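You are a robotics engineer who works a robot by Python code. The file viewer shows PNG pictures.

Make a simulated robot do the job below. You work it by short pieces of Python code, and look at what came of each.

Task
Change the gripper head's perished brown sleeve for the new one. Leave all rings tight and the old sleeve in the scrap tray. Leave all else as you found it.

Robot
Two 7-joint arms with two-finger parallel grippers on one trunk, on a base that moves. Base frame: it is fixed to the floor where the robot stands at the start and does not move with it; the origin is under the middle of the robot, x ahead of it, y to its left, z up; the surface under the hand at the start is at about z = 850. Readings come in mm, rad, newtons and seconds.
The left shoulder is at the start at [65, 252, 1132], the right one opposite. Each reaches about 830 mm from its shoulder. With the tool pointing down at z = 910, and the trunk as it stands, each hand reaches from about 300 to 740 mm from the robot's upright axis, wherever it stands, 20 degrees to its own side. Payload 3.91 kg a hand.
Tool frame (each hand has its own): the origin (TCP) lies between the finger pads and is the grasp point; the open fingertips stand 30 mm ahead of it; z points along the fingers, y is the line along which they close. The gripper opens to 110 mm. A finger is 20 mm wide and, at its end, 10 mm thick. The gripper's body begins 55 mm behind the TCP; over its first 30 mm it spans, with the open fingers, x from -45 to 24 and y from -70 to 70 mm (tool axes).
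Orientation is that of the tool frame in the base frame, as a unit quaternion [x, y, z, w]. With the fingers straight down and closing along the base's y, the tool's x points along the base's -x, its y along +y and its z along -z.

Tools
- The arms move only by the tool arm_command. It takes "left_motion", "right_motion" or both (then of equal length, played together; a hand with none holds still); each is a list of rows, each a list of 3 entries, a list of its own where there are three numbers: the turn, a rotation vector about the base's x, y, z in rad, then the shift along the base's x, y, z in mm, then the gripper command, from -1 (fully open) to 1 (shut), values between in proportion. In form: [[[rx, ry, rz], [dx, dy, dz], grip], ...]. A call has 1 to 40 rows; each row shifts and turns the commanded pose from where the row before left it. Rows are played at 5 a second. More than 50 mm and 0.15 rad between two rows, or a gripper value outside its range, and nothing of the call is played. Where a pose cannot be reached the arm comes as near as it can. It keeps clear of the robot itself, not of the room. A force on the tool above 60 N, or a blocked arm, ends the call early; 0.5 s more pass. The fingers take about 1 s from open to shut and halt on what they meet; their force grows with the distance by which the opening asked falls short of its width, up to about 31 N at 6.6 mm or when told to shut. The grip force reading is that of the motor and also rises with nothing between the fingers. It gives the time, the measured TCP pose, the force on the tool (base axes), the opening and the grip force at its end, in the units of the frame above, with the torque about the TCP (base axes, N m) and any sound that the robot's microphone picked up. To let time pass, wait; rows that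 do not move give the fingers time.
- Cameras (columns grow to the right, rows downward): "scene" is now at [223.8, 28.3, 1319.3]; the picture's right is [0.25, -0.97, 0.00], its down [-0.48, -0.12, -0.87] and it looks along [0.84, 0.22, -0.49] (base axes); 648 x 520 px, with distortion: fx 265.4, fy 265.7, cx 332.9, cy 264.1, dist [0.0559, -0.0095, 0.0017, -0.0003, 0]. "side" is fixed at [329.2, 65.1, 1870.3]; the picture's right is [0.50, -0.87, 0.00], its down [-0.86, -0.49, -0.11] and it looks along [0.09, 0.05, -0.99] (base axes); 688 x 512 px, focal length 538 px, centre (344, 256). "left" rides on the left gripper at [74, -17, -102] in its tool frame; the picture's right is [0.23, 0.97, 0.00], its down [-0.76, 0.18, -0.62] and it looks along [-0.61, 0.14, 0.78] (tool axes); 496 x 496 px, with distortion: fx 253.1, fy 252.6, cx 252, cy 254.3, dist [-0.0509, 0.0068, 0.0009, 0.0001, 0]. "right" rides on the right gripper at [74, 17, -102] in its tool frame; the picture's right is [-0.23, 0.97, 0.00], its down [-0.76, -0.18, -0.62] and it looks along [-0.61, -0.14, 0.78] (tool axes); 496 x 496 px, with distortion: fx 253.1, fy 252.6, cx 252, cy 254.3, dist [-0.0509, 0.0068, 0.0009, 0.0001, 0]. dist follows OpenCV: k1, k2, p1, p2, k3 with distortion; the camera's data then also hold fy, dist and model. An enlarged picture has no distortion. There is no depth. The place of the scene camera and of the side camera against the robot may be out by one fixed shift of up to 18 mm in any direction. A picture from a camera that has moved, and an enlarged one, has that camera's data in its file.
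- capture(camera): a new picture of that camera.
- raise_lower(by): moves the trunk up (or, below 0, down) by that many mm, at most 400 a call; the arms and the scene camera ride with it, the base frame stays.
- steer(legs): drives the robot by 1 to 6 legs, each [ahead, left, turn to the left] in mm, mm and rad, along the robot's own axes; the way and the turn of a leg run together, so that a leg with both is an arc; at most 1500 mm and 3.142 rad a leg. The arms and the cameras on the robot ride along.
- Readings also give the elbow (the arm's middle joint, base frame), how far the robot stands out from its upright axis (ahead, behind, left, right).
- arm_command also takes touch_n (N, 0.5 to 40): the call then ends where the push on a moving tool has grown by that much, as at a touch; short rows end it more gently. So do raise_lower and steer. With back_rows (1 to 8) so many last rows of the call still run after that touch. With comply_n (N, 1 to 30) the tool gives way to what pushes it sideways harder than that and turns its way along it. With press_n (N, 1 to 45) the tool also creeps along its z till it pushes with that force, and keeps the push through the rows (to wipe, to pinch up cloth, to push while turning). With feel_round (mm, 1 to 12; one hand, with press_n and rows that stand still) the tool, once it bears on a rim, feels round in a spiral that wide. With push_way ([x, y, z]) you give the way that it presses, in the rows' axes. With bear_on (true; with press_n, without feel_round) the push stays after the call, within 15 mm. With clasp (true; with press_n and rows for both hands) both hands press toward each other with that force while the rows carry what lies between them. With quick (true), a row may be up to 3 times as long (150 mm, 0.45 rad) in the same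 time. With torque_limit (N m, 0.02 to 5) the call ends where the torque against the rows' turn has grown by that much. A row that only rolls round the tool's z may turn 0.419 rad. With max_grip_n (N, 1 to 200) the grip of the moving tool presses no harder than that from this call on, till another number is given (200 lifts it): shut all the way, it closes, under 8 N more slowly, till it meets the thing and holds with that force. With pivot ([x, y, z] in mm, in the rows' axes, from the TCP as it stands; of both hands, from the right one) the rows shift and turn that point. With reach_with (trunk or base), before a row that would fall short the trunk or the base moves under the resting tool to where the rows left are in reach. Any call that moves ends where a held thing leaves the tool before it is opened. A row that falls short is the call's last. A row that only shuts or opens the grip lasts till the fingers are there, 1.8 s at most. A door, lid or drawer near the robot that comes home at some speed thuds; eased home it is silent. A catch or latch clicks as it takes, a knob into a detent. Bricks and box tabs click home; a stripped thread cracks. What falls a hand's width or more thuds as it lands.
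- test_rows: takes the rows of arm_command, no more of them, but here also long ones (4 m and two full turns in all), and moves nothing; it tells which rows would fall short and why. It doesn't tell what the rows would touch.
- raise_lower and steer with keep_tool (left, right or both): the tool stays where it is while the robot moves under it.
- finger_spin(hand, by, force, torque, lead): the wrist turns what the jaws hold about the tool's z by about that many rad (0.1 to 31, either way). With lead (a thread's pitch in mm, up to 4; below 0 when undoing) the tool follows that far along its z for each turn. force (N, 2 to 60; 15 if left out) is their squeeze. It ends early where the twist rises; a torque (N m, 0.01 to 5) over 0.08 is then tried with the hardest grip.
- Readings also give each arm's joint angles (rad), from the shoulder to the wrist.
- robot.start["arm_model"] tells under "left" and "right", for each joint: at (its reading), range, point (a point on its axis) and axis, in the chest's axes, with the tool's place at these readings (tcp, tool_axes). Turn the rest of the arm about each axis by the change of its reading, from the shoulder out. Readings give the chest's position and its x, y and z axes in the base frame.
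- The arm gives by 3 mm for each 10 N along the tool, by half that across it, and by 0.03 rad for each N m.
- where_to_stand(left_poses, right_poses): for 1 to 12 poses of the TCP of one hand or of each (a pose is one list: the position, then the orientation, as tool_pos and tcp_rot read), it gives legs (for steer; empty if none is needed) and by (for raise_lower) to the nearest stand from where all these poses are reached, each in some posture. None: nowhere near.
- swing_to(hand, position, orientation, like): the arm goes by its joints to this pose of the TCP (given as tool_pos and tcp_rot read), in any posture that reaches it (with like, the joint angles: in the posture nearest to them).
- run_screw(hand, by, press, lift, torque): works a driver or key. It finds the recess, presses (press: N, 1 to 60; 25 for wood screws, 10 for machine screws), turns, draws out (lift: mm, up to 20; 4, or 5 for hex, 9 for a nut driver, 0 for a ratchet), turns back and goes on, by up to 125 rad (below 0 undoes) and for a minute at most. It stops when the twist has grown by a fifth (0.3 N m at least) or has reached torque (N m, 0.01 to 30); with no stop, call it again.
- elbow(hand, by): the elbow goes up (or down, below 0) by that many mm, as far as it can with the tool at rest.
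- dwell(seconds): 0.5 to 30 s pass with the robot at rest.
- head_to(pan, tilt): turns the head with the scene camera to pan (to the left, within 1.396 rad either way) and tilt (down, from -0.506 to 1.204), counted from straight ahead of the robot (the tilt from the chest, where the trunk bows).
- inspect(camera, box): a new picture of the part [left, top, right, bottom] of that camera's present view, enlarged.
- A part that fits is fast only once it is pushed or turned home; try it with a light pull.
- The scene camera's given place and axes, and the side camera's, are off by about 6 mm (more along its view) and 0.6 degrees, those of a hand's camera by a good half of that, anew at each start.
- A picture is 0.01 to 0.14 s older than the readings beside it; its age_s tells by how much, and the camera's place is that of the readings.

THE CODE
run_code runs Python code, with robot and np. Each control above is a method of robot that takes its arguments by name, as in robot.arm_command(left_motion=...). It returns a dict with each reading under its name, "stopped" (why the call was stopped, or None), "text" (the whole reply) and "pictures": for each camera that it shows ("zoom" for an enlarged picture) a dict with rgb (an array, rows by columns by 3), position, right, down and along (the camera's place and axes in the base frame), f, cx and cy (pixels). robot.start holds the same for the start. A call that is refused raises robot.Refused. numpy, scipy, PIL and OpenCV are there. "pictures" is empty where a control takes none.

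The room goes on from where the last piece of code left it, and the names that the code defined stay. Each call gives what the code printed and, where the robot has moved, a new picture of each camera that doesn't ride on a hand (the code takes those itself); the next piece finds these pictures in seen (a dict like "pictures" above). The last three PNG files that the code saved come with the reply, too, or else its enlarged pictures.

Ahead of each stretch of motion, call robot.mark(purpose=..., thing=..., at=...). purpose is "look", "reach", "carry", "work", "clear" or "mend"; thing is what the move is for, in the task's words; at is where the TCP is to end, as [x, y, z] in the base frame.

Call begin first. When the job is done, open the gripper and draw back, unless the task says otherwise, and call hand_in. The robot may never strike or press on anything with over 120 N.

Request:
begin()

```text
The code runs in /workdir/runs/start0.
t: 0.0
left_tool_pos: [391.2, 334.8, 1153.9]
left_tcp_rot: [-0.001, 1.0, 0.0, -0.001]
left_wrist_force: [0.8, 0.4, 0.2]
left_moment: [0.0, 0.01, 0.01]
left_finger_gap: 109.9
left_finger_force: 0.1
left_joint angles: [0.038, 2.08, 0.874, 1.997, -0.993, 1.695, -2.356]
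left_elbow: [163.1, 529.3, 1288.4]
right_tool_pos: [298.8, 13.0, 1192.2]
right_tcp_rot: [-0.001, 1.0, 0.0, -0.001]
right_wrist_force: [0.7, -0.2, 0.3]
right_moment: [0.01, 0.02, 0.0]
right_finger_gap: 110.0
right_finger_force: 0.1
right_joint angles: [2.358, 0.086, -1.051, 1.854, -1.082, 1.972, -1.189]
right_elbow: [379.5, -254.2, 1250.3]
trunk travel left (down, up): [-396.0, 119.0]
robot x, y, heading: [-0.4, -0.1, 0.003]
stands out: [451.0, 293.0, 610.0, 325.0]
chest position: [46.9, -0.8, 1140.9]
chest axes: [[0.8894, 0.0, -0.4572], [0.0, 1.0, 0.0], [0.4572, 0.0, 0.8894]]
head pan, tilt: [0.257, 0.515]
at 0 s; pictures: scene, side
```

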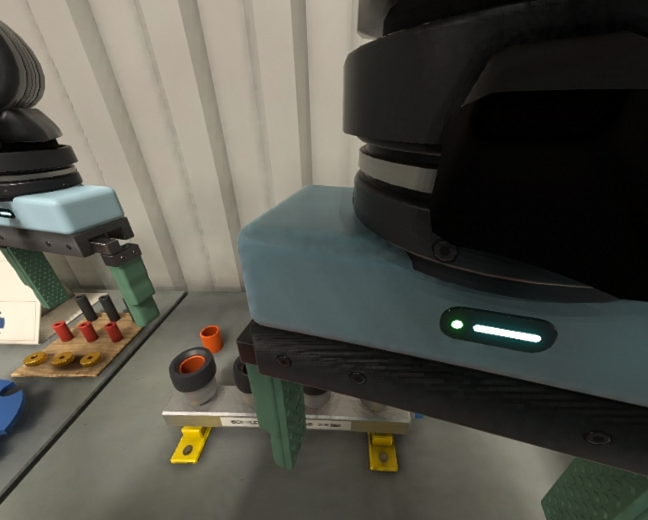

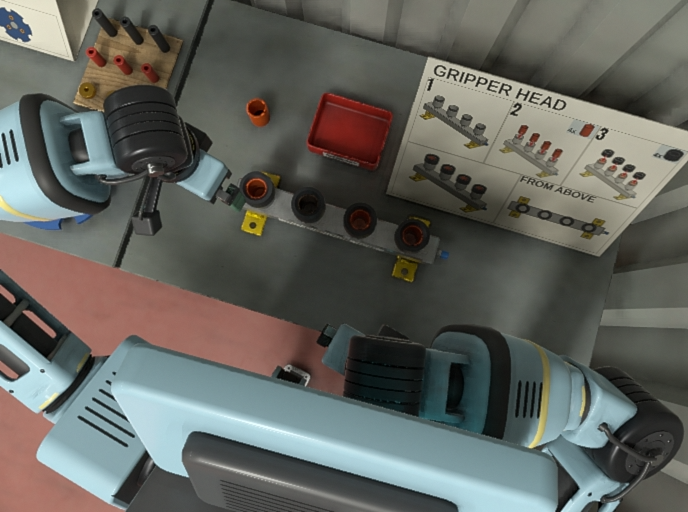

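```python
from PIL import Image
import json
print(robot.start.keys())
def save(p,name):
    Image.fromarray(p['rgb']).save(name)
r=robot.inspect(camera='side',box=[225,160,465,300]); save(r['pictures']['zoom'],'a.png'); print({k:v for k,v in r['pictures']['zoom'].items() if k!='rgb'}, r['pictures']['zoom']['rgb'].shape)
r=robot.inspect(camera='side',box=[380,45,688,270]); save(r['pictures']['zoom'],'b.png')
r=robot.inspect(camera='side',box=[225,75,410,185]); save(r['pictures']['zoom'],'c.png')
print(robot.start['arm_model'])
```

```text
dict_keys(['stopped', 'text', 't', 'left_tool_pos', 'left_tcp_rot', 'left_wrist_force', 'left_moment', 'left_finger_gap', 'left_finger_force', 'left_joint angles', 'left_elbow', 'right_tool_pos', 'right_tcp_rot', 'right_wrist_force', 'right_moment', 'right_finger_gap', 'right_finger_force', 'right_joint angles', 'right_elbow', 'trunk travel left (down, up)', 'robot x, y, heading', 'stands out', 'chest position', 'chest axes', 'head pan, tilt', 'pictures', 'arm_model'])
{'position': array([ 329.2,   65.1, 1870.3]), 'right': array([ 0.4975, -0.8675,  0.    ]), 'down': array([-0.8624, -0.4946, -0.1078]), 'along': array([ 0.0935,  0.0536, -0.9942]), 'f': 1543.8, 'cx': 341.1, 'cy': 330.5, 'age_s': 0.109} (512, 688, 3)
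{'left': {'at': [0.03927, 2.08078, 0.87511, 1.99578, -0.99292, 1.69506, -2.3555], 'range': [[-1.15192, 2.96706], [-0.40143, 2.56563], [-2.56563, 2.56563], [0.03491, 2.51327], [-2.86234, 2.86234], [-2.00713, 2.00713], [-3.00197, 3.00197]], 'point': [[20.0, 182.0, 0.0], [20.0, 252.0, 0.0], [18.1, 339.1, 48.7], [32.1, 531.2, 183.2], [94.9, 481.5, 247.5], [213.4, 335.0, 337.7], [238.6, 335.0, 288.8]], 'axis': [[0.0, -1.0, 0.0], [0.9992, 0.0, 0.0392], [0.0191, -0.8727, -0.4878], [0.789, 0.3129, -0.5288], [-0.5674, 0.7013, -0.4316], [0.6285, 0.7075, 0.3233], [-0.4577, 0.0002, 0.8891]], 'slides': [False, False, False, False, False, False, False], 'tcp': [300.4, 335.0, 168.8], 'tool_axes': [[-0.8891, -0.0012, -0.4577], [-0.001, 1.0, -0.0008], [0.4577, -0.0002, -0.8891]]}, 'right': {'at': [2.35829, 0.085, -1.05034, 1.85354, -1.08176, 1.97222, -1.18805], 'range': [[-1.15192, 2.96706], [-0.40143, 2.56563], [-2.56563, 2.56563], [0.03491, 2.51327], [-2.86234, 2.86234], [-2.00713, 2.00713], [-3.00197, 3.00197]], 'point': [[20.0, -182.0, 0.0], [20.0, -252.0, 0.0], [90.2, -260.5, 70.5], [245.0, -254.3, 247.0], [215.1, -165.6, 289.4], [113.8, 12.7, 329.2], [139.0, 12.7, 280.3]], 'axis': [[0.0, -1.0, 0.0], [0.7085, 0.0, -0.7057], [0.7031, -0.0849, 0.706], [-0.6445, -0.4955, 0.5823], [-0.4847, 0.8538, 0.1901], [-0.8248, -0.3737, -0.4243], [0.4574, 0.0, -0.8893]], 'slides': [False, False, False, False, False, False, False], 'tcp': [200.7, 12.7, 160.2], 'tool_axes': [[-0.8893, -0.0002, -0.4574], [-0.0002, 1.0, -0.0001], [0.4574, 0.0, -0.8893]]}}
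at 0 s; pictures: a.png, b.png, c.png
```

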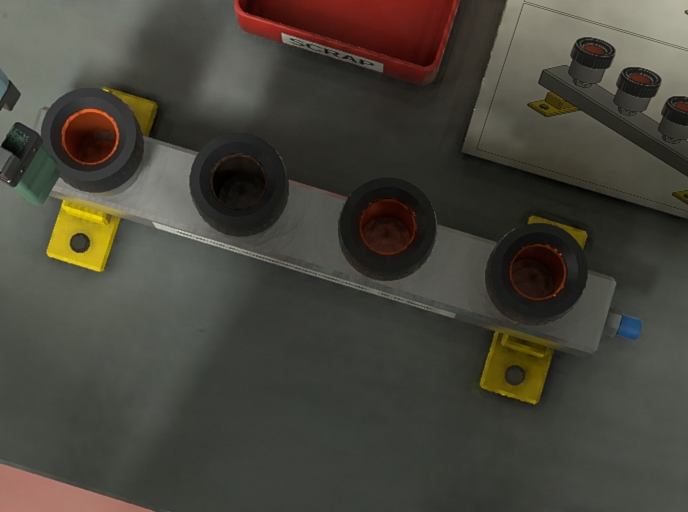

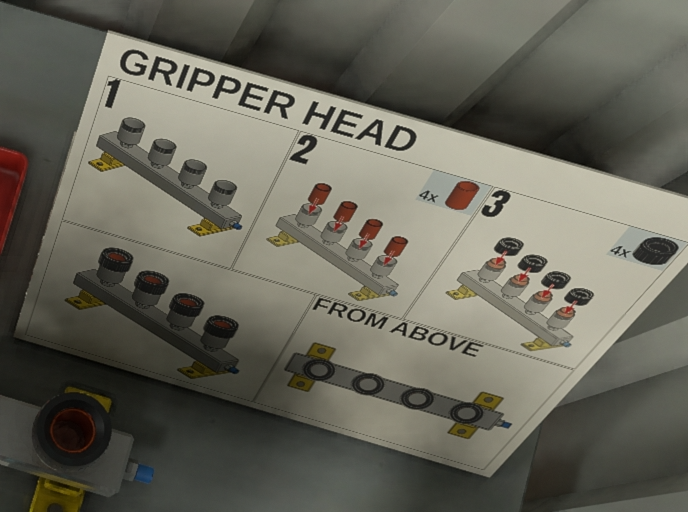

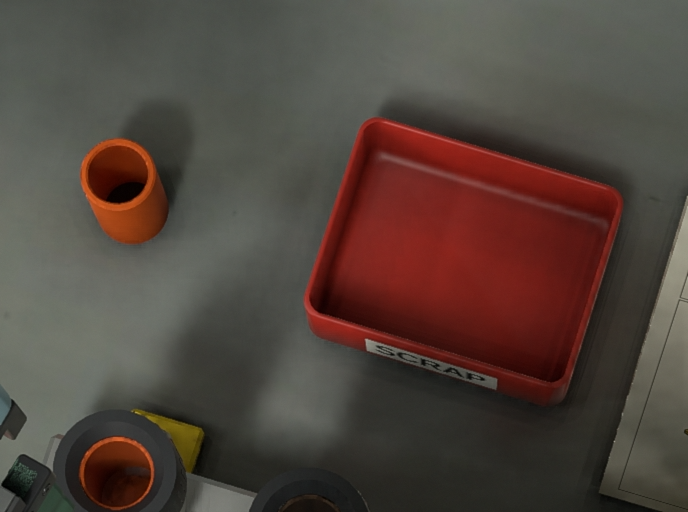

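```python
Z={}
def insp(cam,box,name):
    r=robot.inspect(camera=cam,box=box); p=r['pictures']['zoom']; save(p,name); Z[name]=p; return p
insp('scene',[150,315,300,435],'a.png')
insp('scene',[205,345,420,470],'b.png')
insp('side',[235,160,350,245],'c.png')
for k in Z: print({a:v for a,v in Z[k].items() if a!='rgb'})
```

```text
{'position': array([ 223.8,   28.3, 1319.3]), 'right': array([ 0.2536, -0.9673,  0.    ]), 'down': array([-0.476 , -0.1248, -0.8705]), 'along': array([ 0.8421,  0.2207, -0.4921]), 'f': 1176.7, 'cx': 790.2, 'cy': -219.0, 'age_s': 0.093}
{'position': array([ 223.8,   28.3, 1319.3]), 'right': array([ 0.2536, -0.9673,  0.    ]), 'down': array([-0.476 , -0.1248, -0.8705]), 'along': array([ 0.8421,  0.2207, -0.4921]), 'f': 812.2, 'cx': 384.4, 'cy': -166.3, 'age_s': 0.093}
{'position': array([ 329.2,   65.1, 1870.3]), 'right': array([ 0.4975, -0.8675,  0.    ]), 'down': array([-0.8624, -0.4946, -0.1078]), 'along': array([ 0.0935,  0.0536, -0.9942]), 'f': 3221.9, 'cx': 652.1, 'cy': 576.1, 'age_s': 0.109}
at 0 s; pictures: a.png, b.png, c.png
```

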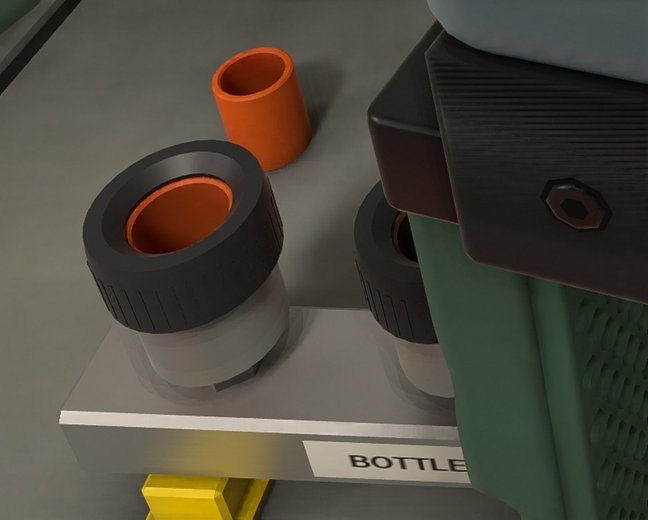

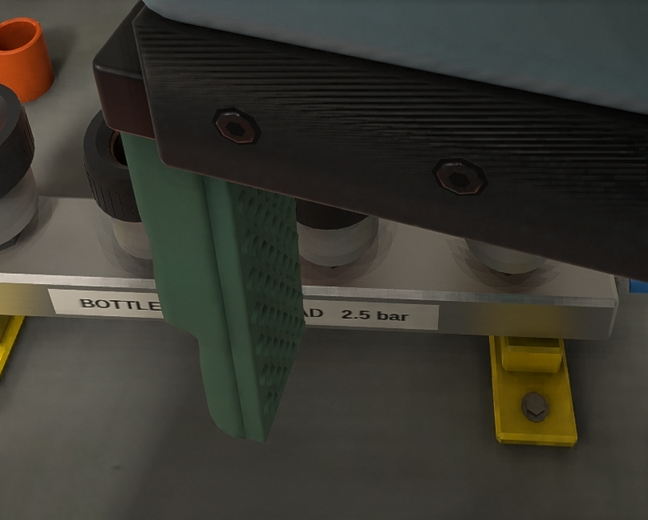

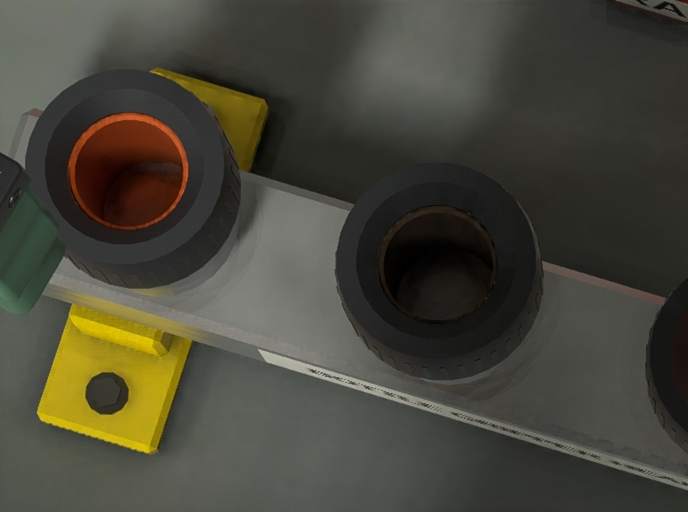

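```python
def ray(p,u,v):
    d=p['along']+p['right']*(u-p['cx'])/p['f']+p['down']*(v-p['cy'])/p['f']
    return np.array(p['position'],float), d/np.linalg.norm(d)
def tri(*rs):
    A=np.zeros((3,3));b=np.zeros(3)
    for o,d in rs:
        M=np.eye(3)-np.outer(d,d);A+=M;b+=M@o
    x=np.linalg.solve(A,b)
    return x,[float(np.linalg.norm(np.cross(x-o,d))) for o,d in rs]
def atz(p,u,v,z):
    o,d=ray(p,u,v); return o+d*(z-o[2])/d[2]
def proj(p,X):
    d=np.array(X,float)-p['position']; z=d@p['along']
    return np.stack([p['cx']+p['f']*(d@p['right'])/z,p['cy']+p['f']*(d@p['down'])/z],-1)
SA=Z['a.png'];SB=Z['b.png'];SC=Z['c.png']
SD=insp('side',[225,75,410,185],'d.png')
SE=insp('side',[225,160,465,300],'e.png')
print('sleeve top',tri(ray(SA,253,74),ray(SD,118,174)))
print('ring1 inner',tri(ray(SA,180,214),ray(SC,128,171)))
print('bolt right',tri(ray(SB,535,405),ray(SE,515,375)))
print('bolt left',tri(ray(robot.start['pictures']['scene'],188,450),ray(SE,80,242)))
print('sleeve bottom', atz(SD,133,208,850),atz(SA,275,140,850))
SF=insp('scene',[0,250,230,440],'f.png')
SG=insp('side',[235,85,285,135],'g.png')
SH=insp('scene',[190,318,235,358],'h.png')
```

```text
sleeve top (array([578.60302424, 395.72997436, 906.02315821]), [0.731303142537499, 0.7313031425374076])
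ring1 inner (array([435.88158148, 294.27997594, 998.72806128]), [1.2087227884473506, 1.2087227884472762])
bolt right (array([455.75459842,   7.34365163, 857.38042362]), [1.5319584899452692, 1.5319584899452536])
bolt left (array([384.9998227 , 304.20307287, 853.17586411]), [5.975298065945751, 5.975298065945874])
sleeve bottom [581.57496351 397.96414069 850.        ] [586.66454846 403.73820715 850.        ]
at 0 s; pictures: f.png, g.png, h.png
```

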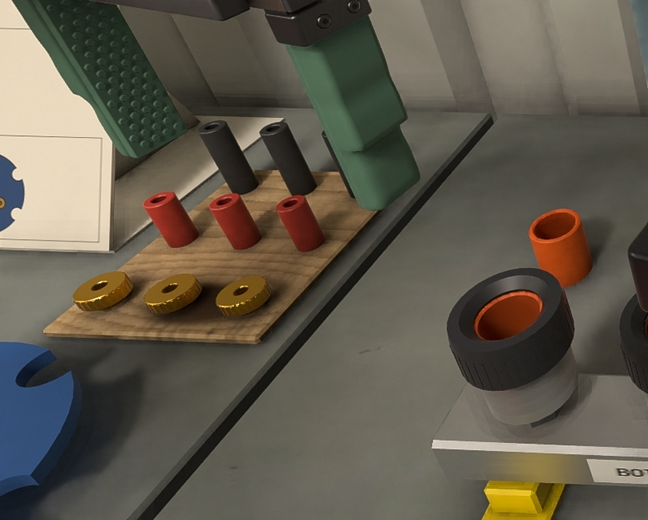

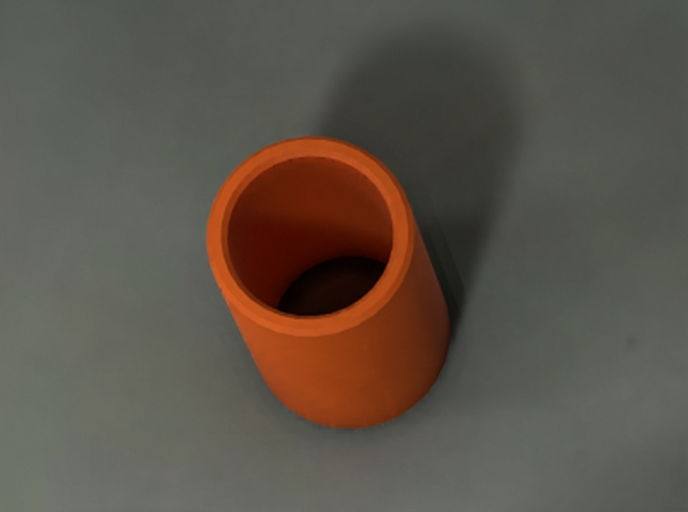

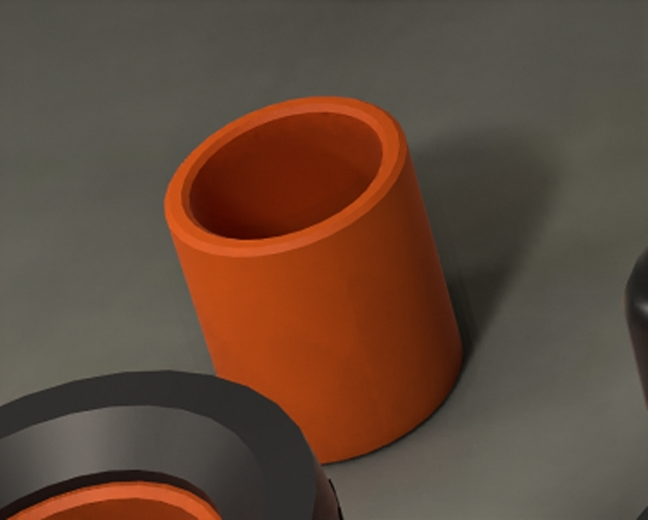

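```python
L0=robot.capture(camera='left')['pictures']['left']; R0=robot.capture(camera='right')['pictures']['right']
save(L0,'a.png'); save(R0,'b.png')
print({a:v for a,v in L0.items() if a!='rgb'})
for nm,uv in dict(r1=(91,136),r2=(240,180),r3=(388,227),r4=(538,271)).items(): print(nm,atz(SE,*uv,998))
```

```text
{'position': array([ 317.2,  317.6, 1255.6]), 'right': array([-0.2279,  0.9737, -0.0016]), 'down': array([0.7611, 0.1792, 0.6233]), 'along': array([ 0.6072,  0.1409, -0.7819]), 'f': 253.1, 'cx': 252.0, 'cy': 254.3, 'fy': 252.6, 'dist': array([-0.0509,  0.0068,  0.0009,  0.0001,  0.    ]), 'model': 'radial', 'age_s': 0.104}
r1 [437.32853705 293.22362549 998.        ]
r2 [457.77377943 205.7649363  998.        ]
r3 [476.29413492 118.48664007 998.        ]
r4 [496.77116405  31.63644674 998.        ]
at 0 s; pictures: a.png, b.png
```

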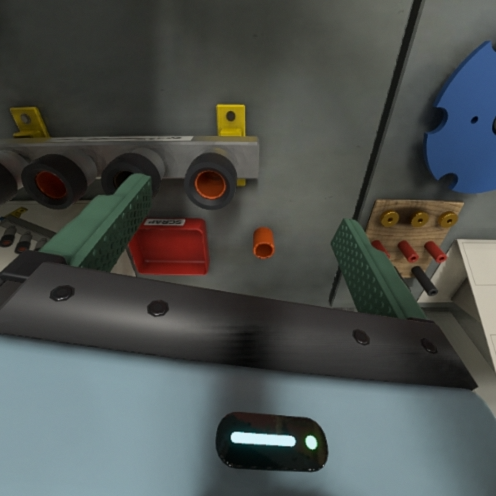

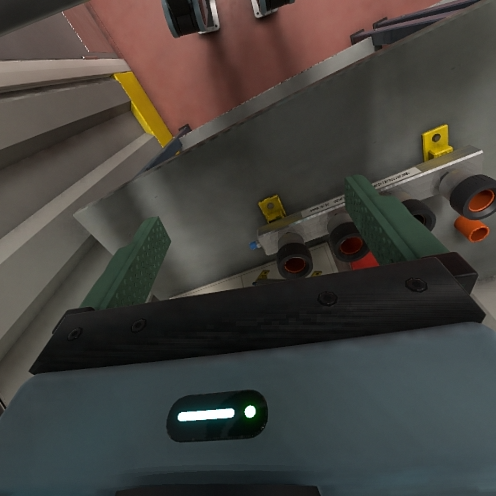

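```python
LA=insp('left',[165,135,305,275],'a.png')
LB=insp('left',[0,110,180,290],'b.png')
RA=insp('right',[255,130,496,371],'c.png')
```

```text
at 0 s; pictures: a.png, b.png, c.png
```

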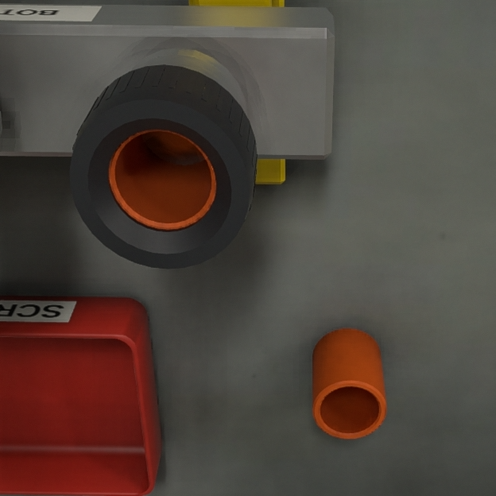

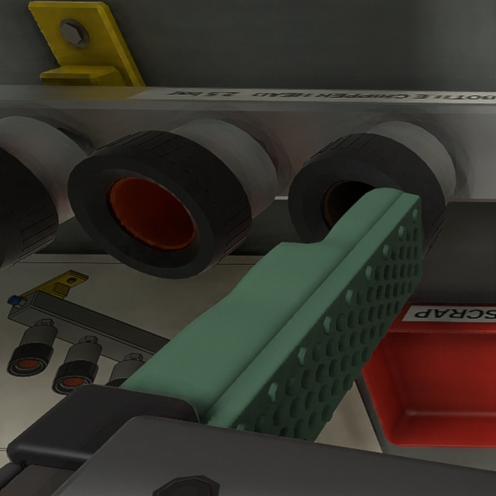

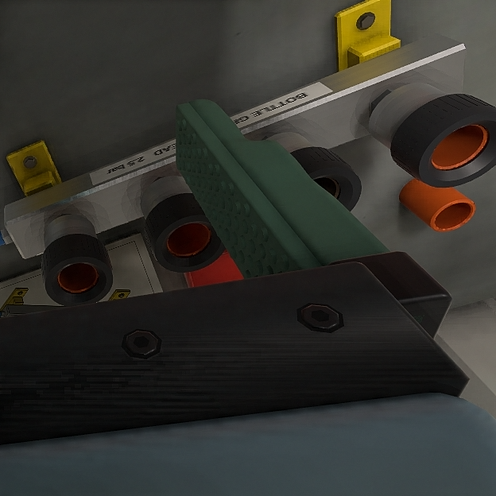

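```python
np.set_printoptions(precision=2,suppress=True)
print('r1 hands',tri(ray(LA,163,180),ray(RA,459,148)))
print('r1 all',tri(ray(LA,163,180),ray(RA,459,148),ray(SA,180,214),ray(SC,128,171)))
print('new hands',tri(ray(LA,350,409),ray(RA,453,215)))
print('new all',tri(ray(LA,350,409),ray(RA,453,215),ray(SA,253,74),ray(SD,118,174)))
print('r3 hands',tri(ray(LB,152,213),ray(RA,188,239)))
print('r3 all',tri(ray(LB,152,213),ray(RA,188,239),ray(SE,388,227)))
print('bolt r',tri(ray(LB,72,33),ray(RA,30,162)), tri(ray(LB,72,33),ray(RA,30,162),ray(SB,535,405),ray(SE,515,375)))
import cv2
def circ(c,r,n=72):
    t=np.linspace(0,2*np.pi,n); return np.array(c,float)+r*np.stack([np.cos(t),np.sin(t),0*t],1)
def overlay(p,cs,name,s=2):
    im=cv2.resize(np.ascontiguousarray(p['rgb']),None,fx=s,fy=s,interpolation=cv2.INTER_CUBIC)
    im=(255*(im/255.)**0.7).astype(np.uint8)
    for c,r in cs:
        uv=(proj(p,circ(c,r))+0.5)*s-0.5
        for q in uv: cv2.circle(im,(int(round(q[0])),int(round(q[1]))),1,(0,255,0),-1)
    Image.fromarray(im).save(name)
c=tri(ray(LA,163,180),ray(RA,459,148))[0]; n=tri(ray(LA,350,409),ray(RA,453,215))[0]
overlay(LA,[(c,16),(c+[0,0,5],28),(c+[0,0,-20],28),(n,18),(n-[0,0,50],18)],'a.png')
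```

```text
r1 hands (array([438.36, 298.11, 990.63]), [0.540114944784973, 0.540114944785061])
r1 all (array([437.37, 297.08, 993.25]), [1.5219203095771803, 0.9277355773116893, 2.095405248308638, 2.1433120976599795])
new hands (array([582.28, 401.03, 896.02]), [0.10275513625403283, 0.10275513625409922])
new all (array([580.53, 399.05, 899.86]), [1.5407328562097373, 1.362467805783564, 2.5226446925339436, 1.6999059973488435])
r3 hands (array([474.99, 122.29, 992.31]), [0.5814414407876055, 0.5814414407876266])
r3 all (array([476.64, 120.84, 990.6 ]), [0.13647159637836617, 2.20182587525358, 2.100974459393082])
bolt r (array([451.81,  12.02, 863.49]), [0.6255355748418381, 0.6255355748418053]) (array([454.45,   8.82, 859.2 ]), [0.702246380566155, 3.296223829003568, 0.28511949336436915, 3.111475107565376])
at 0 s; pictures: a.png
```

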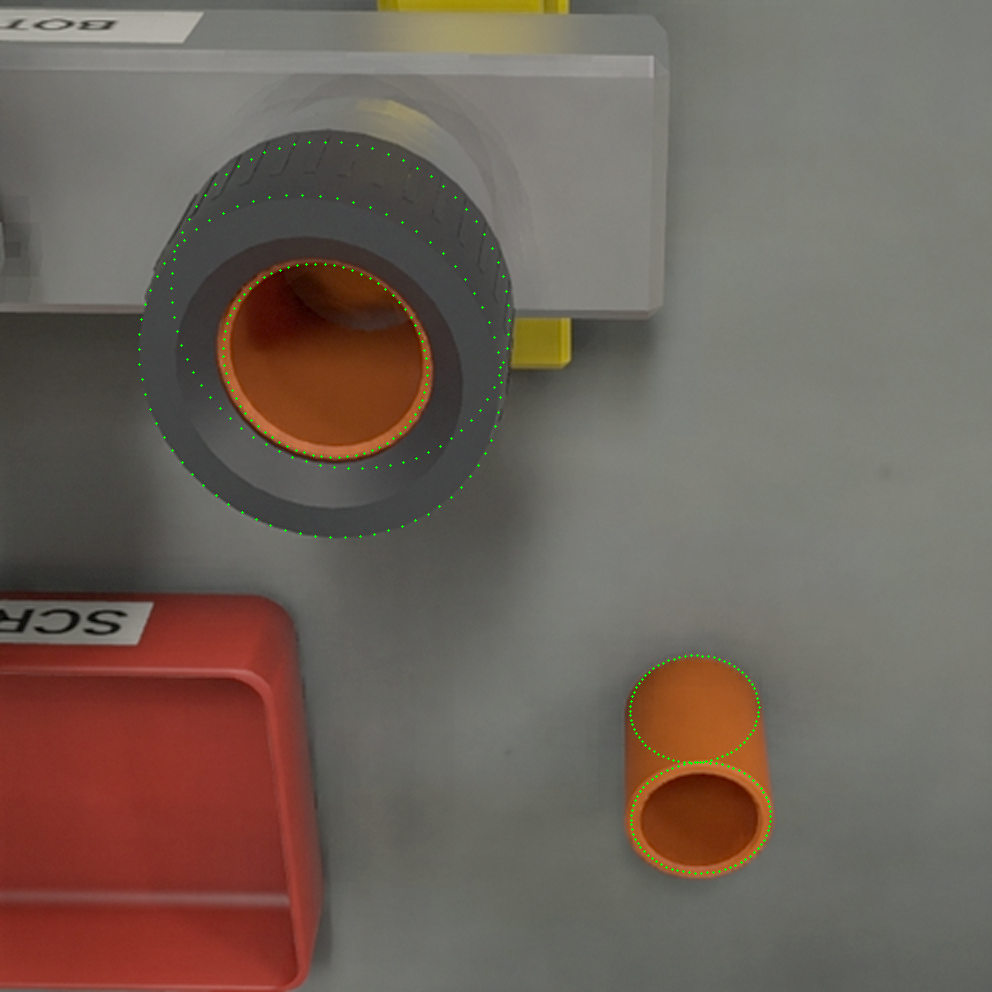

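```python
from scipy.spatial.transform import Rotation as Rot, Slerp
from scipy.interpolate import CubicSpline, PchipInterpolator
DOWN=Rot.from_quat([0,1,0,0])
def yawR(a): return Rot.from_rotvec([0,0,a])*DOWN
last=robot.start
def pose(h,r=None):
    r=r or last
    return np.array(r[h+'_tool_pos'],float),Rot.from_quat(r[h+'_tcp_rot'])
def yaw_of(R):
    return (R*DOWN.inv()).as_rotvec()
def g_of(gap): return float(np.clip(1-2*gap/110.,-1,1))
def path(p0,R0,pts,R1,g0,g1,n,rot_by=1.0,g_by=1.0):
    P=np.array([p0]+[np.array(q,float) for q in pts]); d=np.r_[0,np.cumsum(np.linalg.norm(np.diff(P,axis=0),axis=1)+1e-6)]
    f=PchipInterpolator(d/d[-1],P)
    t=np.linspace(0,1,n+1); s=0.5*t+0.5*(3*t**2-2*t**3) if n>2 else t
    s=0.35*t+0.65*(3*t**2-2*t**3) if n>2 else t
    X=f(s); rv=(R1*R0.inv()).as_rotvec()
    u=np.clip(t/rot_by,0,1); u=0.6*u+0.4*(3*u**2-2*u**3); w=np.clip(t/g_by,0,1)
    return [[(rv*(u[i+1]-u[i])).tolist(),(X[i+1]-X[i]).tolist(),float(g0+(g1-g0)*w[i+1])] for i in range(n)]
def show(r,hs=('left','right')):
    print('t',r['t'],'stopped',r['stopped'])
    for h in hs:
        print(h,r[h+'_tool_pos'],'rv',np.round(yaw_of(Rot.from_quat(r[h+'_tcp_rot'])),3).tolist(),'F',r[h+'_wrist_force'],'M',r[h+'_moment'],'gap',r[h+'_finger_gap'],'gf',r[h+'_finger_force'],'q',r[h+'_joint angles'])
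C2=np.array([456.7,210.2,997.])
pr,Rr=pose('right'); pl,Rl=pose('left')
for yw in (0,0.6,1.2,1.8):
    rr=path(pr,Rr,[C2+[0,0,70]],yawR(yw),-1,g_of(80),16)+[[[0,0,0],[0,0,-40],g_of(80)]]*2
    ll=path(pl,Rl,[[420,450,1130]],yawR(0),-1,g_of(60),8)+[[[0,0,0],[0,0,0],g_of(60)]]*10
    t=robot.test_rows(left_motion=ll,right_motion=rr); print(yw,t['text'])
print('tray',[atz(SD,*uv,885) for uv in [(368,118),(624,190),(566,388),(305,308)]])
```

```text
0 right hand would fall short: row 10, 11, 12, 13, 14, 15, 16 (row 10: the arm would meet the robot's body; short by 10.0 mm and 0.0 rad; no clear posture reaches the last pose from here; it does with the base 71.0 mm ahead and 71.0 to the left; it does with the tool turned by [0.262, 0.0, 0.0] rad about the base axes; with reach_with the robot looks for a place from which the rows are in reach)
0.6 right hand would fall short: row 10, 11, 12, 13, 14, 15, 16 (row 10: the arm would meet the robot's body; short by 7.0 mm and 0.017 rad; no clear posture reaches the last pose from here; it does with the base 71.0 mm ahead and 71.0 to the left; it does with the tool turned by [0.262, -0.052, 0.0] rad about the base axes; with reach_with the robot looks for a place from which the rows are in reach)
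1.2 right hand would fall short: row 10, 11, 12, 13, 14, 15, 16 (row 10: the arm would meet the robot's body; short by 7.0 mm and 0.035 rad; no clear posture reaches the last pose from here; it does with the base 71.0 mm ahead and 71.0 to the left; it does with the tool turned by [0.244, -0.087, 0.0] rad about the base axes; with reach_with the robot looks for a place from which the rows are in reach)
1.8 right hand would fall short: row 10, 11, 12, 13, 14, 15, 16 (row 10: the arm would meet the robot's body; short by 4.0 mm and 0.017 rad; no clear posture reaches the last pose from here; it does with the base 71.0 mm ahead and 71.0 to the left; it does with the tool turned by [0.506, 0.122, 0.0] rad about the base axes; with reach_with the robot looks for a place from which the rows are in reach)
tray [array([673.67, 306.64, 885.  ]), array([705.55, 174.35, 885.  ]), array([600.83, 149.16, 885.  ]), array([571.23, 284.19, 885.  ])]
at 0 s; pictures: scene, side
```

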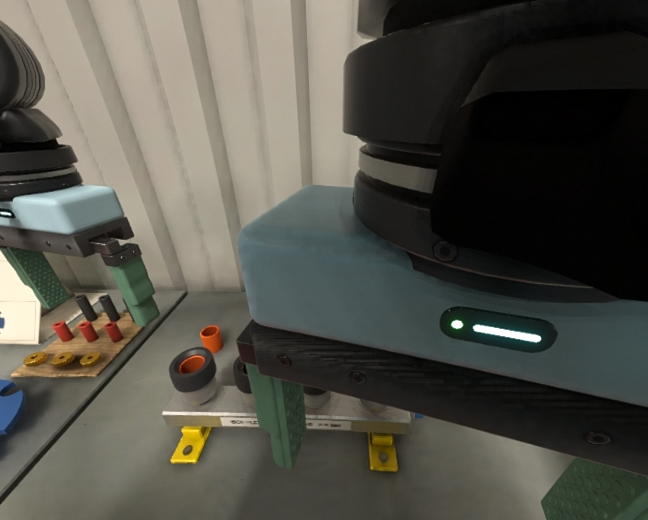

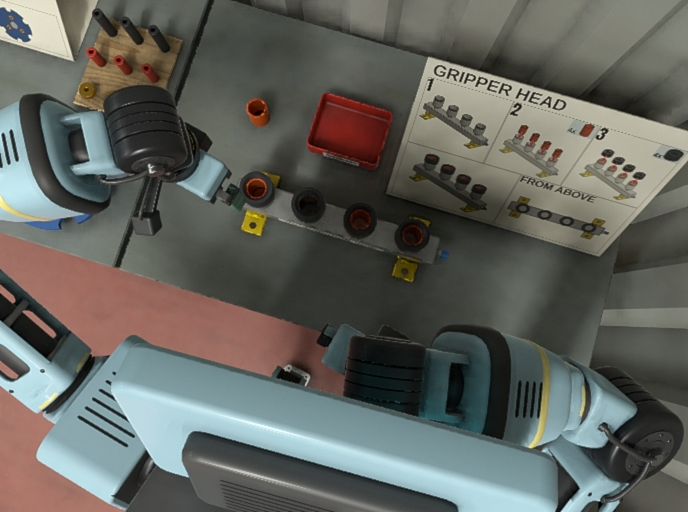

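```python
ll=path(pl,Rl,[C2+[0,0,58]],yawR(0),-1,g_of(78),8)
t=robot.test_rows(left_motion=ll+[[[0,0,0],[0,0,-28],g_of(78)]]*2); print(t['text'])
if 'short' not in t['text'].split('\n')[0] or 'no row' in t['text']:
    robot.mark(purpose='reach',thing='ring of the cup with the brown sleeve',at=[456.7,210.2,1002])
    last=robot.arm_command(left_motion=ll); show(last,['left'])
    L1=robot.capture(camera='left')['pictures']['left']; save(L1,'a.png')
    uv=proj(L1,C2); print(uv)
    L1z=insp('left',[int(uv[0]-70),int(uv[1]-80),int(uv[0]+70),int(uv[1]+60)],'b.png')
    overlay(L1z,[(C2,28),(C2-[0,0,29],28),(C2-[0,0,6],16)],'b.png')
```

```text
every row is in reach
t 2.1 stopped None
left [456.5, 210.2, 1054.2] rv [0.0, 0.002, 0.002] F [0.0, -0.5, -0.2] M [0.0, 0.01, 0.02] gap 77.9 gf 0.1 q [-0.314, 2.445, 0.932, 1.948, -1.052, 1.312, -2.15]
[250.04 194.92]
at 2 s; pictures: scene, side, a.png, b.png
```

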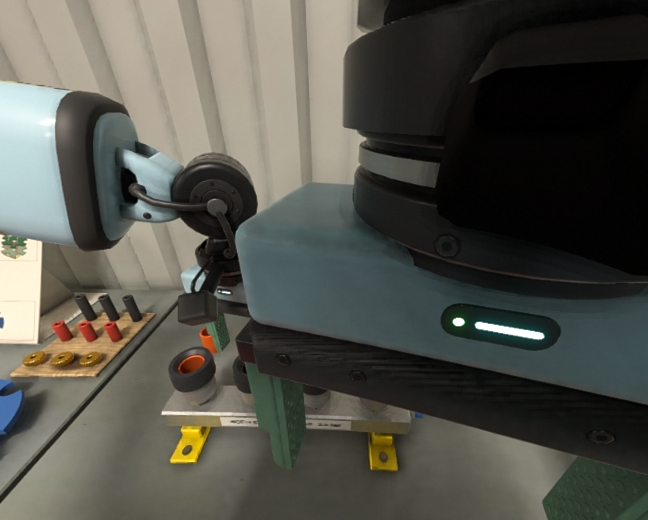

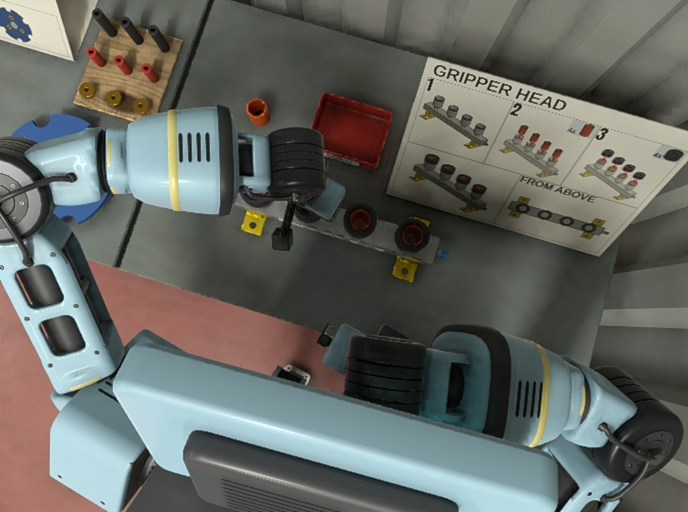

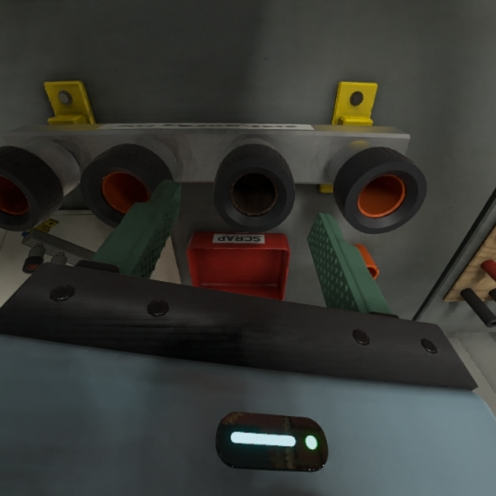

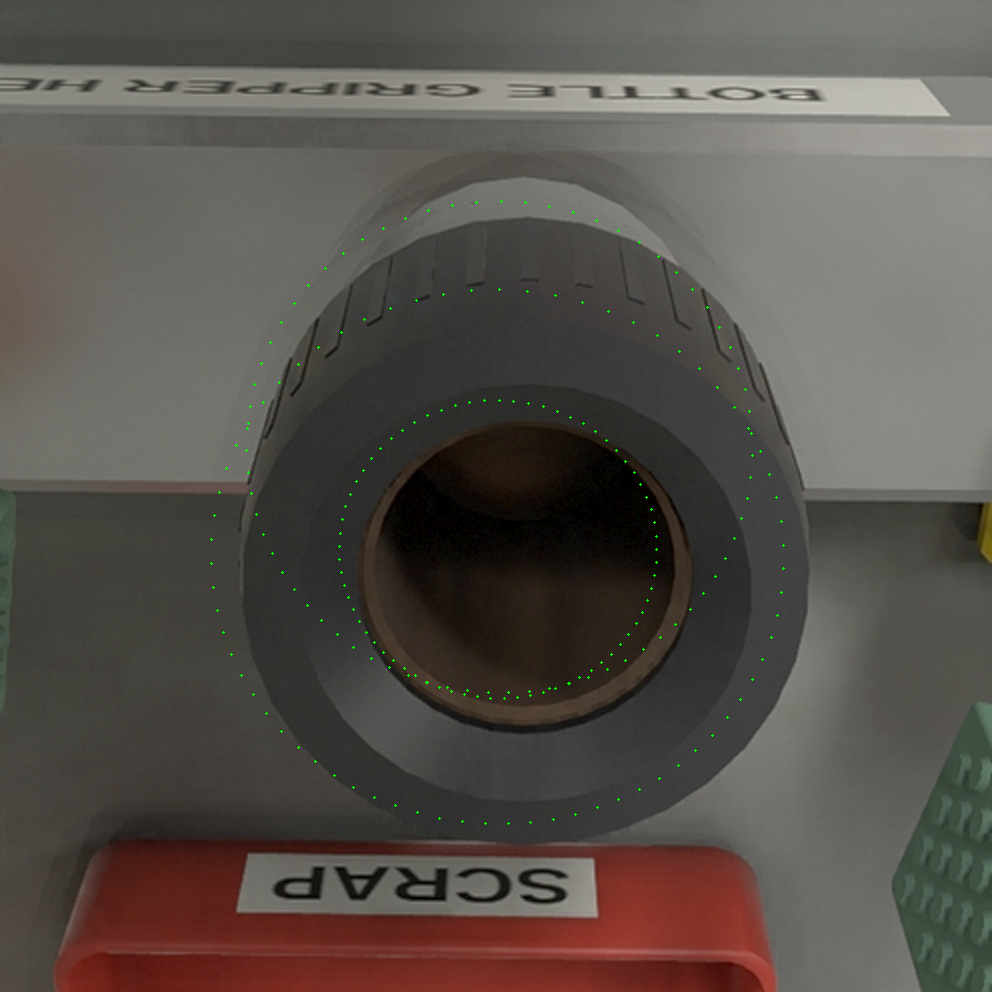

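```python
def overlay_pts(p,segs,name,s=2):
    im=cv2.resize(np.ascontiguousarray(p['rgb']),None,fx=s,fy=s,interpolation=cv2.INTER_CUBIC)
    im=(255*(im/255.)**0.7).astype(np.uint8)
    for a,b in segs:
        uv=(proj(p,np.linspace(a,b,12))+0.5)*s-0.5
        for q in uv: cv2.circle(im,(int(round(q[0])),int(round(q[1]))),2,(255,0,0),-1)
    Image.fromarray(im).save(name)
def fing(r,h='left'):
    p,R=pose(h,r); g=r[h+'_finger_gap']/2; S=[]
    for sg in (1,-1):
        T=lambda x,y,z:p+R.apply([x,sg*y,z])
        S+=[(T(10,g,30),T(-10,g,30)),(T(10,g,30),T(10,g,-20)),(T(-10,g,30),T(-10,g,-20)),(T(10,g,30),T(10,g+10,30))]
    return S
F1=insp('left',[110,165,210,265],'a.png'); overlay_pts(F1,fing(last),'a.png')
F2=insp('left',[285,200,385,300],'b.png'); overlay_pts(F2,fing(last),'b.png')
L1r1=insp('left',[320,130,440,250],'c.png')
```

```text
at 2 s; pictures: a.png, b.png, c.png
```

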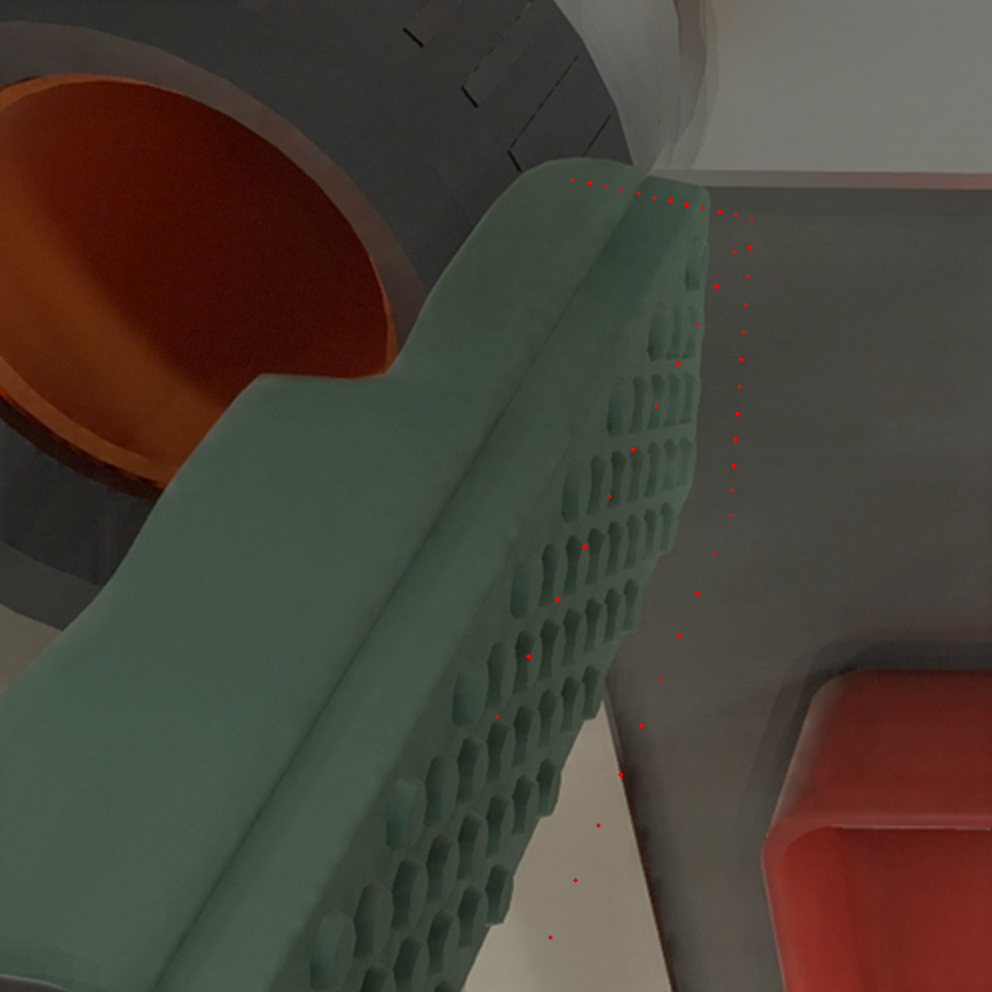

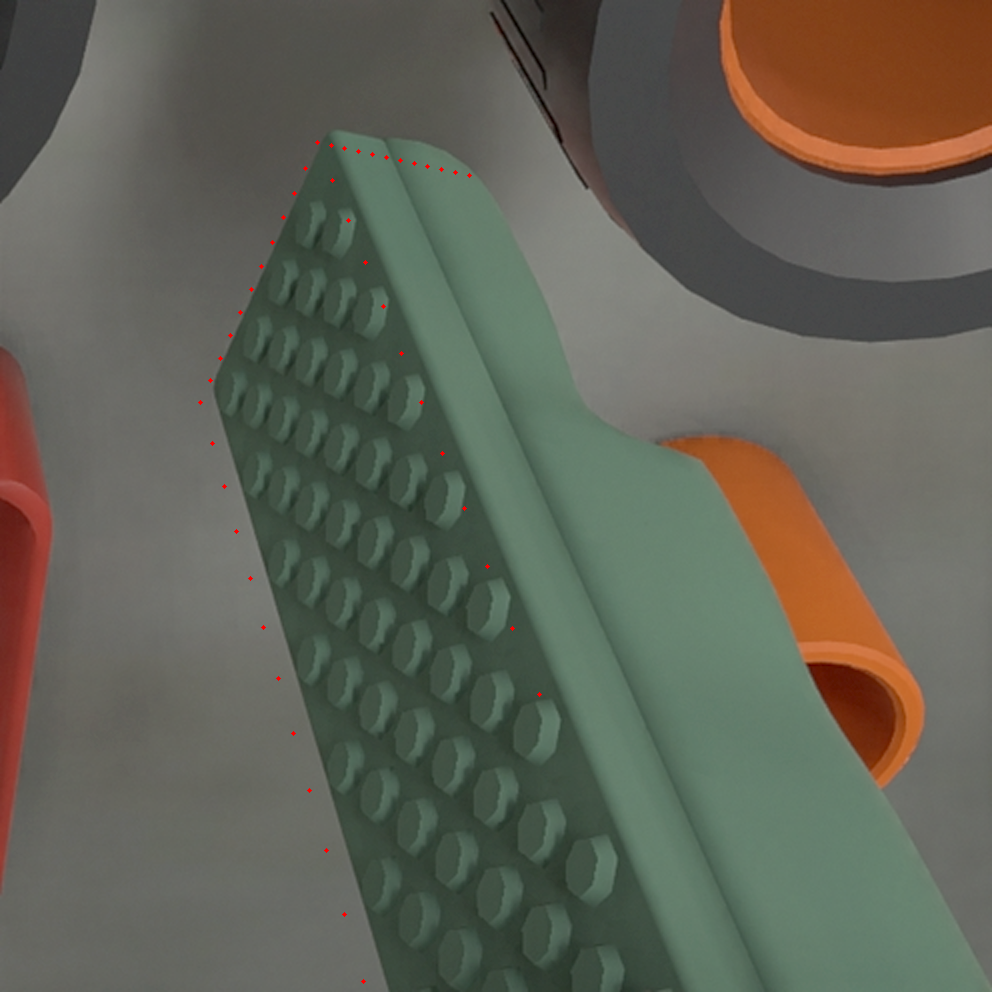

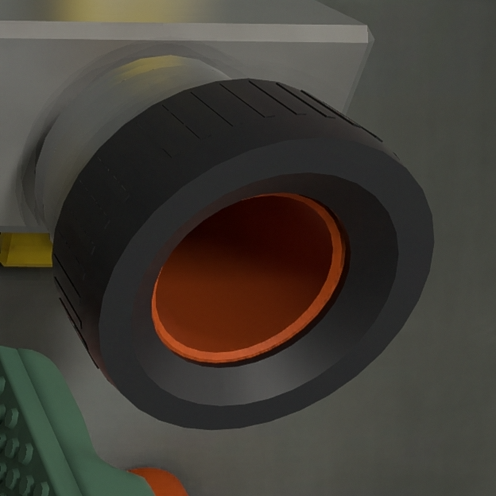

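```python
from scipy.optimize import least_squares
p,R=pose('left'); g=last['left_finger_gap']/2
obs=[(F1,(10,-1),(708,187)),(F1,(-10,-1),(693,490)),(F2,(10,1),(334,129)),(F2,(-10,1),(214,386))]
def res(x):
    out=[]
    for P,(xx,sg),uv in obs:
        X=p+R.apply(np.array([xx,sg*(g+x[3]),30])-x[:3])
        out+=list(proj(P,X)-((np.array(uv)+0.5)/2-0.5))
    return np.array(out+[x[0]/3,x[1]/3,x[2]/3])
s=least_squares(res,np.zeros(4)); print(s.x,s.fun)
CAMOFF=s.x[:3].copy()
def fixcam(P,r=None,off=None):
    r=r or last; off=CAMOFF if off is None else off
    Q=dict(P); Q['position']=np.array(P['position'])+pose('left',r)[1].apply(off); return Q
def fitcirc(views,x0,fix={}):
    # views: list of (P, pts); unknown cx,cy,z,r
    names=['x','y','z','r']; free=[i for i,n in enumerate(names) if n not in fix]
    def full(v):
        a=np.array(x0,float); a[free]=v
        for i,n in enumerate(names):
            if n in fix: a[i]=fix[n]
        return a
    def res(v):
        a=full(v); o=[]
        for P,pts in views:
            for u,w in pts: o.append(np.linalg.norm(atz(P,u,w,a[2])[:2]-a[:2])-a[3])
        return o
    s=least_squares(res,np.array(x0,float)[free]); return full(s.x),float(np.sqrt(np.mean(s.fun**2)))
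h=lambda L:[((u+0.5)/2-0.5,(v+0.5)/2-0.5) for u,v in L]
LAf=fixcam(LA,robot.start); L1r1f=fixcam(L1r1); L1zf=fixcam(L1z)
r1A=h([(139,350),(331,538),(510,375),(200,488),(460,488)])
r1B=[(434,232),(218,429),(99,325),(318,139),(360,370),(140,402),(409,171)]
print(fitcirc([(LAf,r1A),(L1r1f,r1B)],[438,298,997,28]))
print(tri(ray(LAf,163,180),ray(L1r1f,249,276)))
r2=h([(243,590),(808,585),(520,843),(330,773),(720,773)])
for z in (993,995,997): print(fitcirc([(L1zf,r2)],[457,212,997,28],{'z':z}))
```

```text
[-0.84  0.84 -0.8   1.73] [ 0.61  0.71 -0.73 -0.44 -0.55 -1.05  0.67  0.8  -0.28  0.28 -0.27]
(array([ 437.06,  299.98, 1003.41,   26.96]), 0.6673685353974016)
(array([436.03, 299.58, 997.73]), [0.25304420024889884, 0.2530442002489813])
(array([461.85, 214.94, 993.  ,  28.78]), 0.0876682255812462)
(array([460.9 , 214.7 , 995.  ,  28.43]), 0.08660299698315935)
(array([459.94, 214.46, 997.  ,  28.08]), 0.085537768385066)
at 2 s; pictures: none, as the robot has not moved
```

```python
from scipy.ndimage import gaussian_filter, map_coordinates
def edgepts(P,c,r,w=6,a0=0,a1=360,n=90,sig=1.0):
    im=gaussian_filter(np.sqrt(P['rgb'].astype(float)+2),(sig,sig,0))
    t=np.radians(np.linspace(a0,a1,n)); dirs=np.stack([np.cos(t),np.sin(t),0*t],1)
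    uv=proj(P,np.array(c)+r*dirs); tn=proj(P,np.array(c)+r*dirs+0.1*np.stack([-np.sin(t),np.cos(t),0*t],1))-uv
    nn=np.stack([tn[:,1],-tn[:,0]],1); nn/=np.linalg.norm(nn,axis=1)[:,None]
    s=np.arange(-w,w+.01,0.25); out=[]
    for q,m in zip(uv,nn):
        pts=q+s[:,None]*m
        if pts.min()<1 or pts[:,0].max()>im.shape[1]-2 or pts[:,1].max()>im.shape[0]-2: continue
        pr=np.stack([map_coordinates(im[...,k],[pts[:,1],pts[:,0]],order=1) for k in range(3)],1)
        gr=np.linalg.norm(pr[4:]-pr[:-4],axis=1); i=gr.argmax()
        if gr[i]>0.08 and 0<i<len(gr)-1: out.append(pts[i+2])
    return out
def fit2(views,x0,fix={},ws=(10,5,3)):
    x=np.array(x0,float)
    for w in ws:
        V=[(P,edgepts(P,x[:3],x[3],w,a0,a1)) for P,a0,a1 in views]
        names=['x','y','z','r']; free=[i for i,n in enumerate(names) if n not in fix]
        for i,n in enumerate(names):
            if n in fix: x[i]=fix[n]
        def res(v):
            a=x.copy(); a[free]=v
            return np.array([np.linalg.norm(atz(P,u,w_,a[2])[:2]-a[:2])-a[3] for P,pts in V for u,w_ in pts])
        s=least_squares(res,x[free],loss='soft_l1',f_scale=0.15); x[free]=s.x
    return x,float(np.median(abs(s.fun))),len(s.fun)
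print(fit2([(LAf,-100,100),(L1r1f,-70,130)],[437,299.5,1001,27.5]))
xx=fit2([(LAf,-100,100),(L1r1f,-70,130)],[437,299.5,1001,27.5])[0]
print(fit2([(LAf,0,360),(L1r1f,0,360)],[*xx[:3],21.6],ws=(6,4,3)))
overlay(LAf,[(xx[:3],xx[3]),(xx[:3],21.6),(xx[:3]-[0,0,26],xx[3])],'a.png');overlay(L1r1f,[(xx[:3],xx[3]),(xx[:3],21.6),(xx[:3]-[0,0,26],xx[3])],'b.png')
```

```text
(array([ 436.19,  299.35, 1003.55,   27.  ]), 0.057466150783721304, 114)
(array([ 435.95,  299.38, 1004.16,   21.57]), 0.06624204641801335, 104)
at 2 s; pictures: a.png, b.png
```

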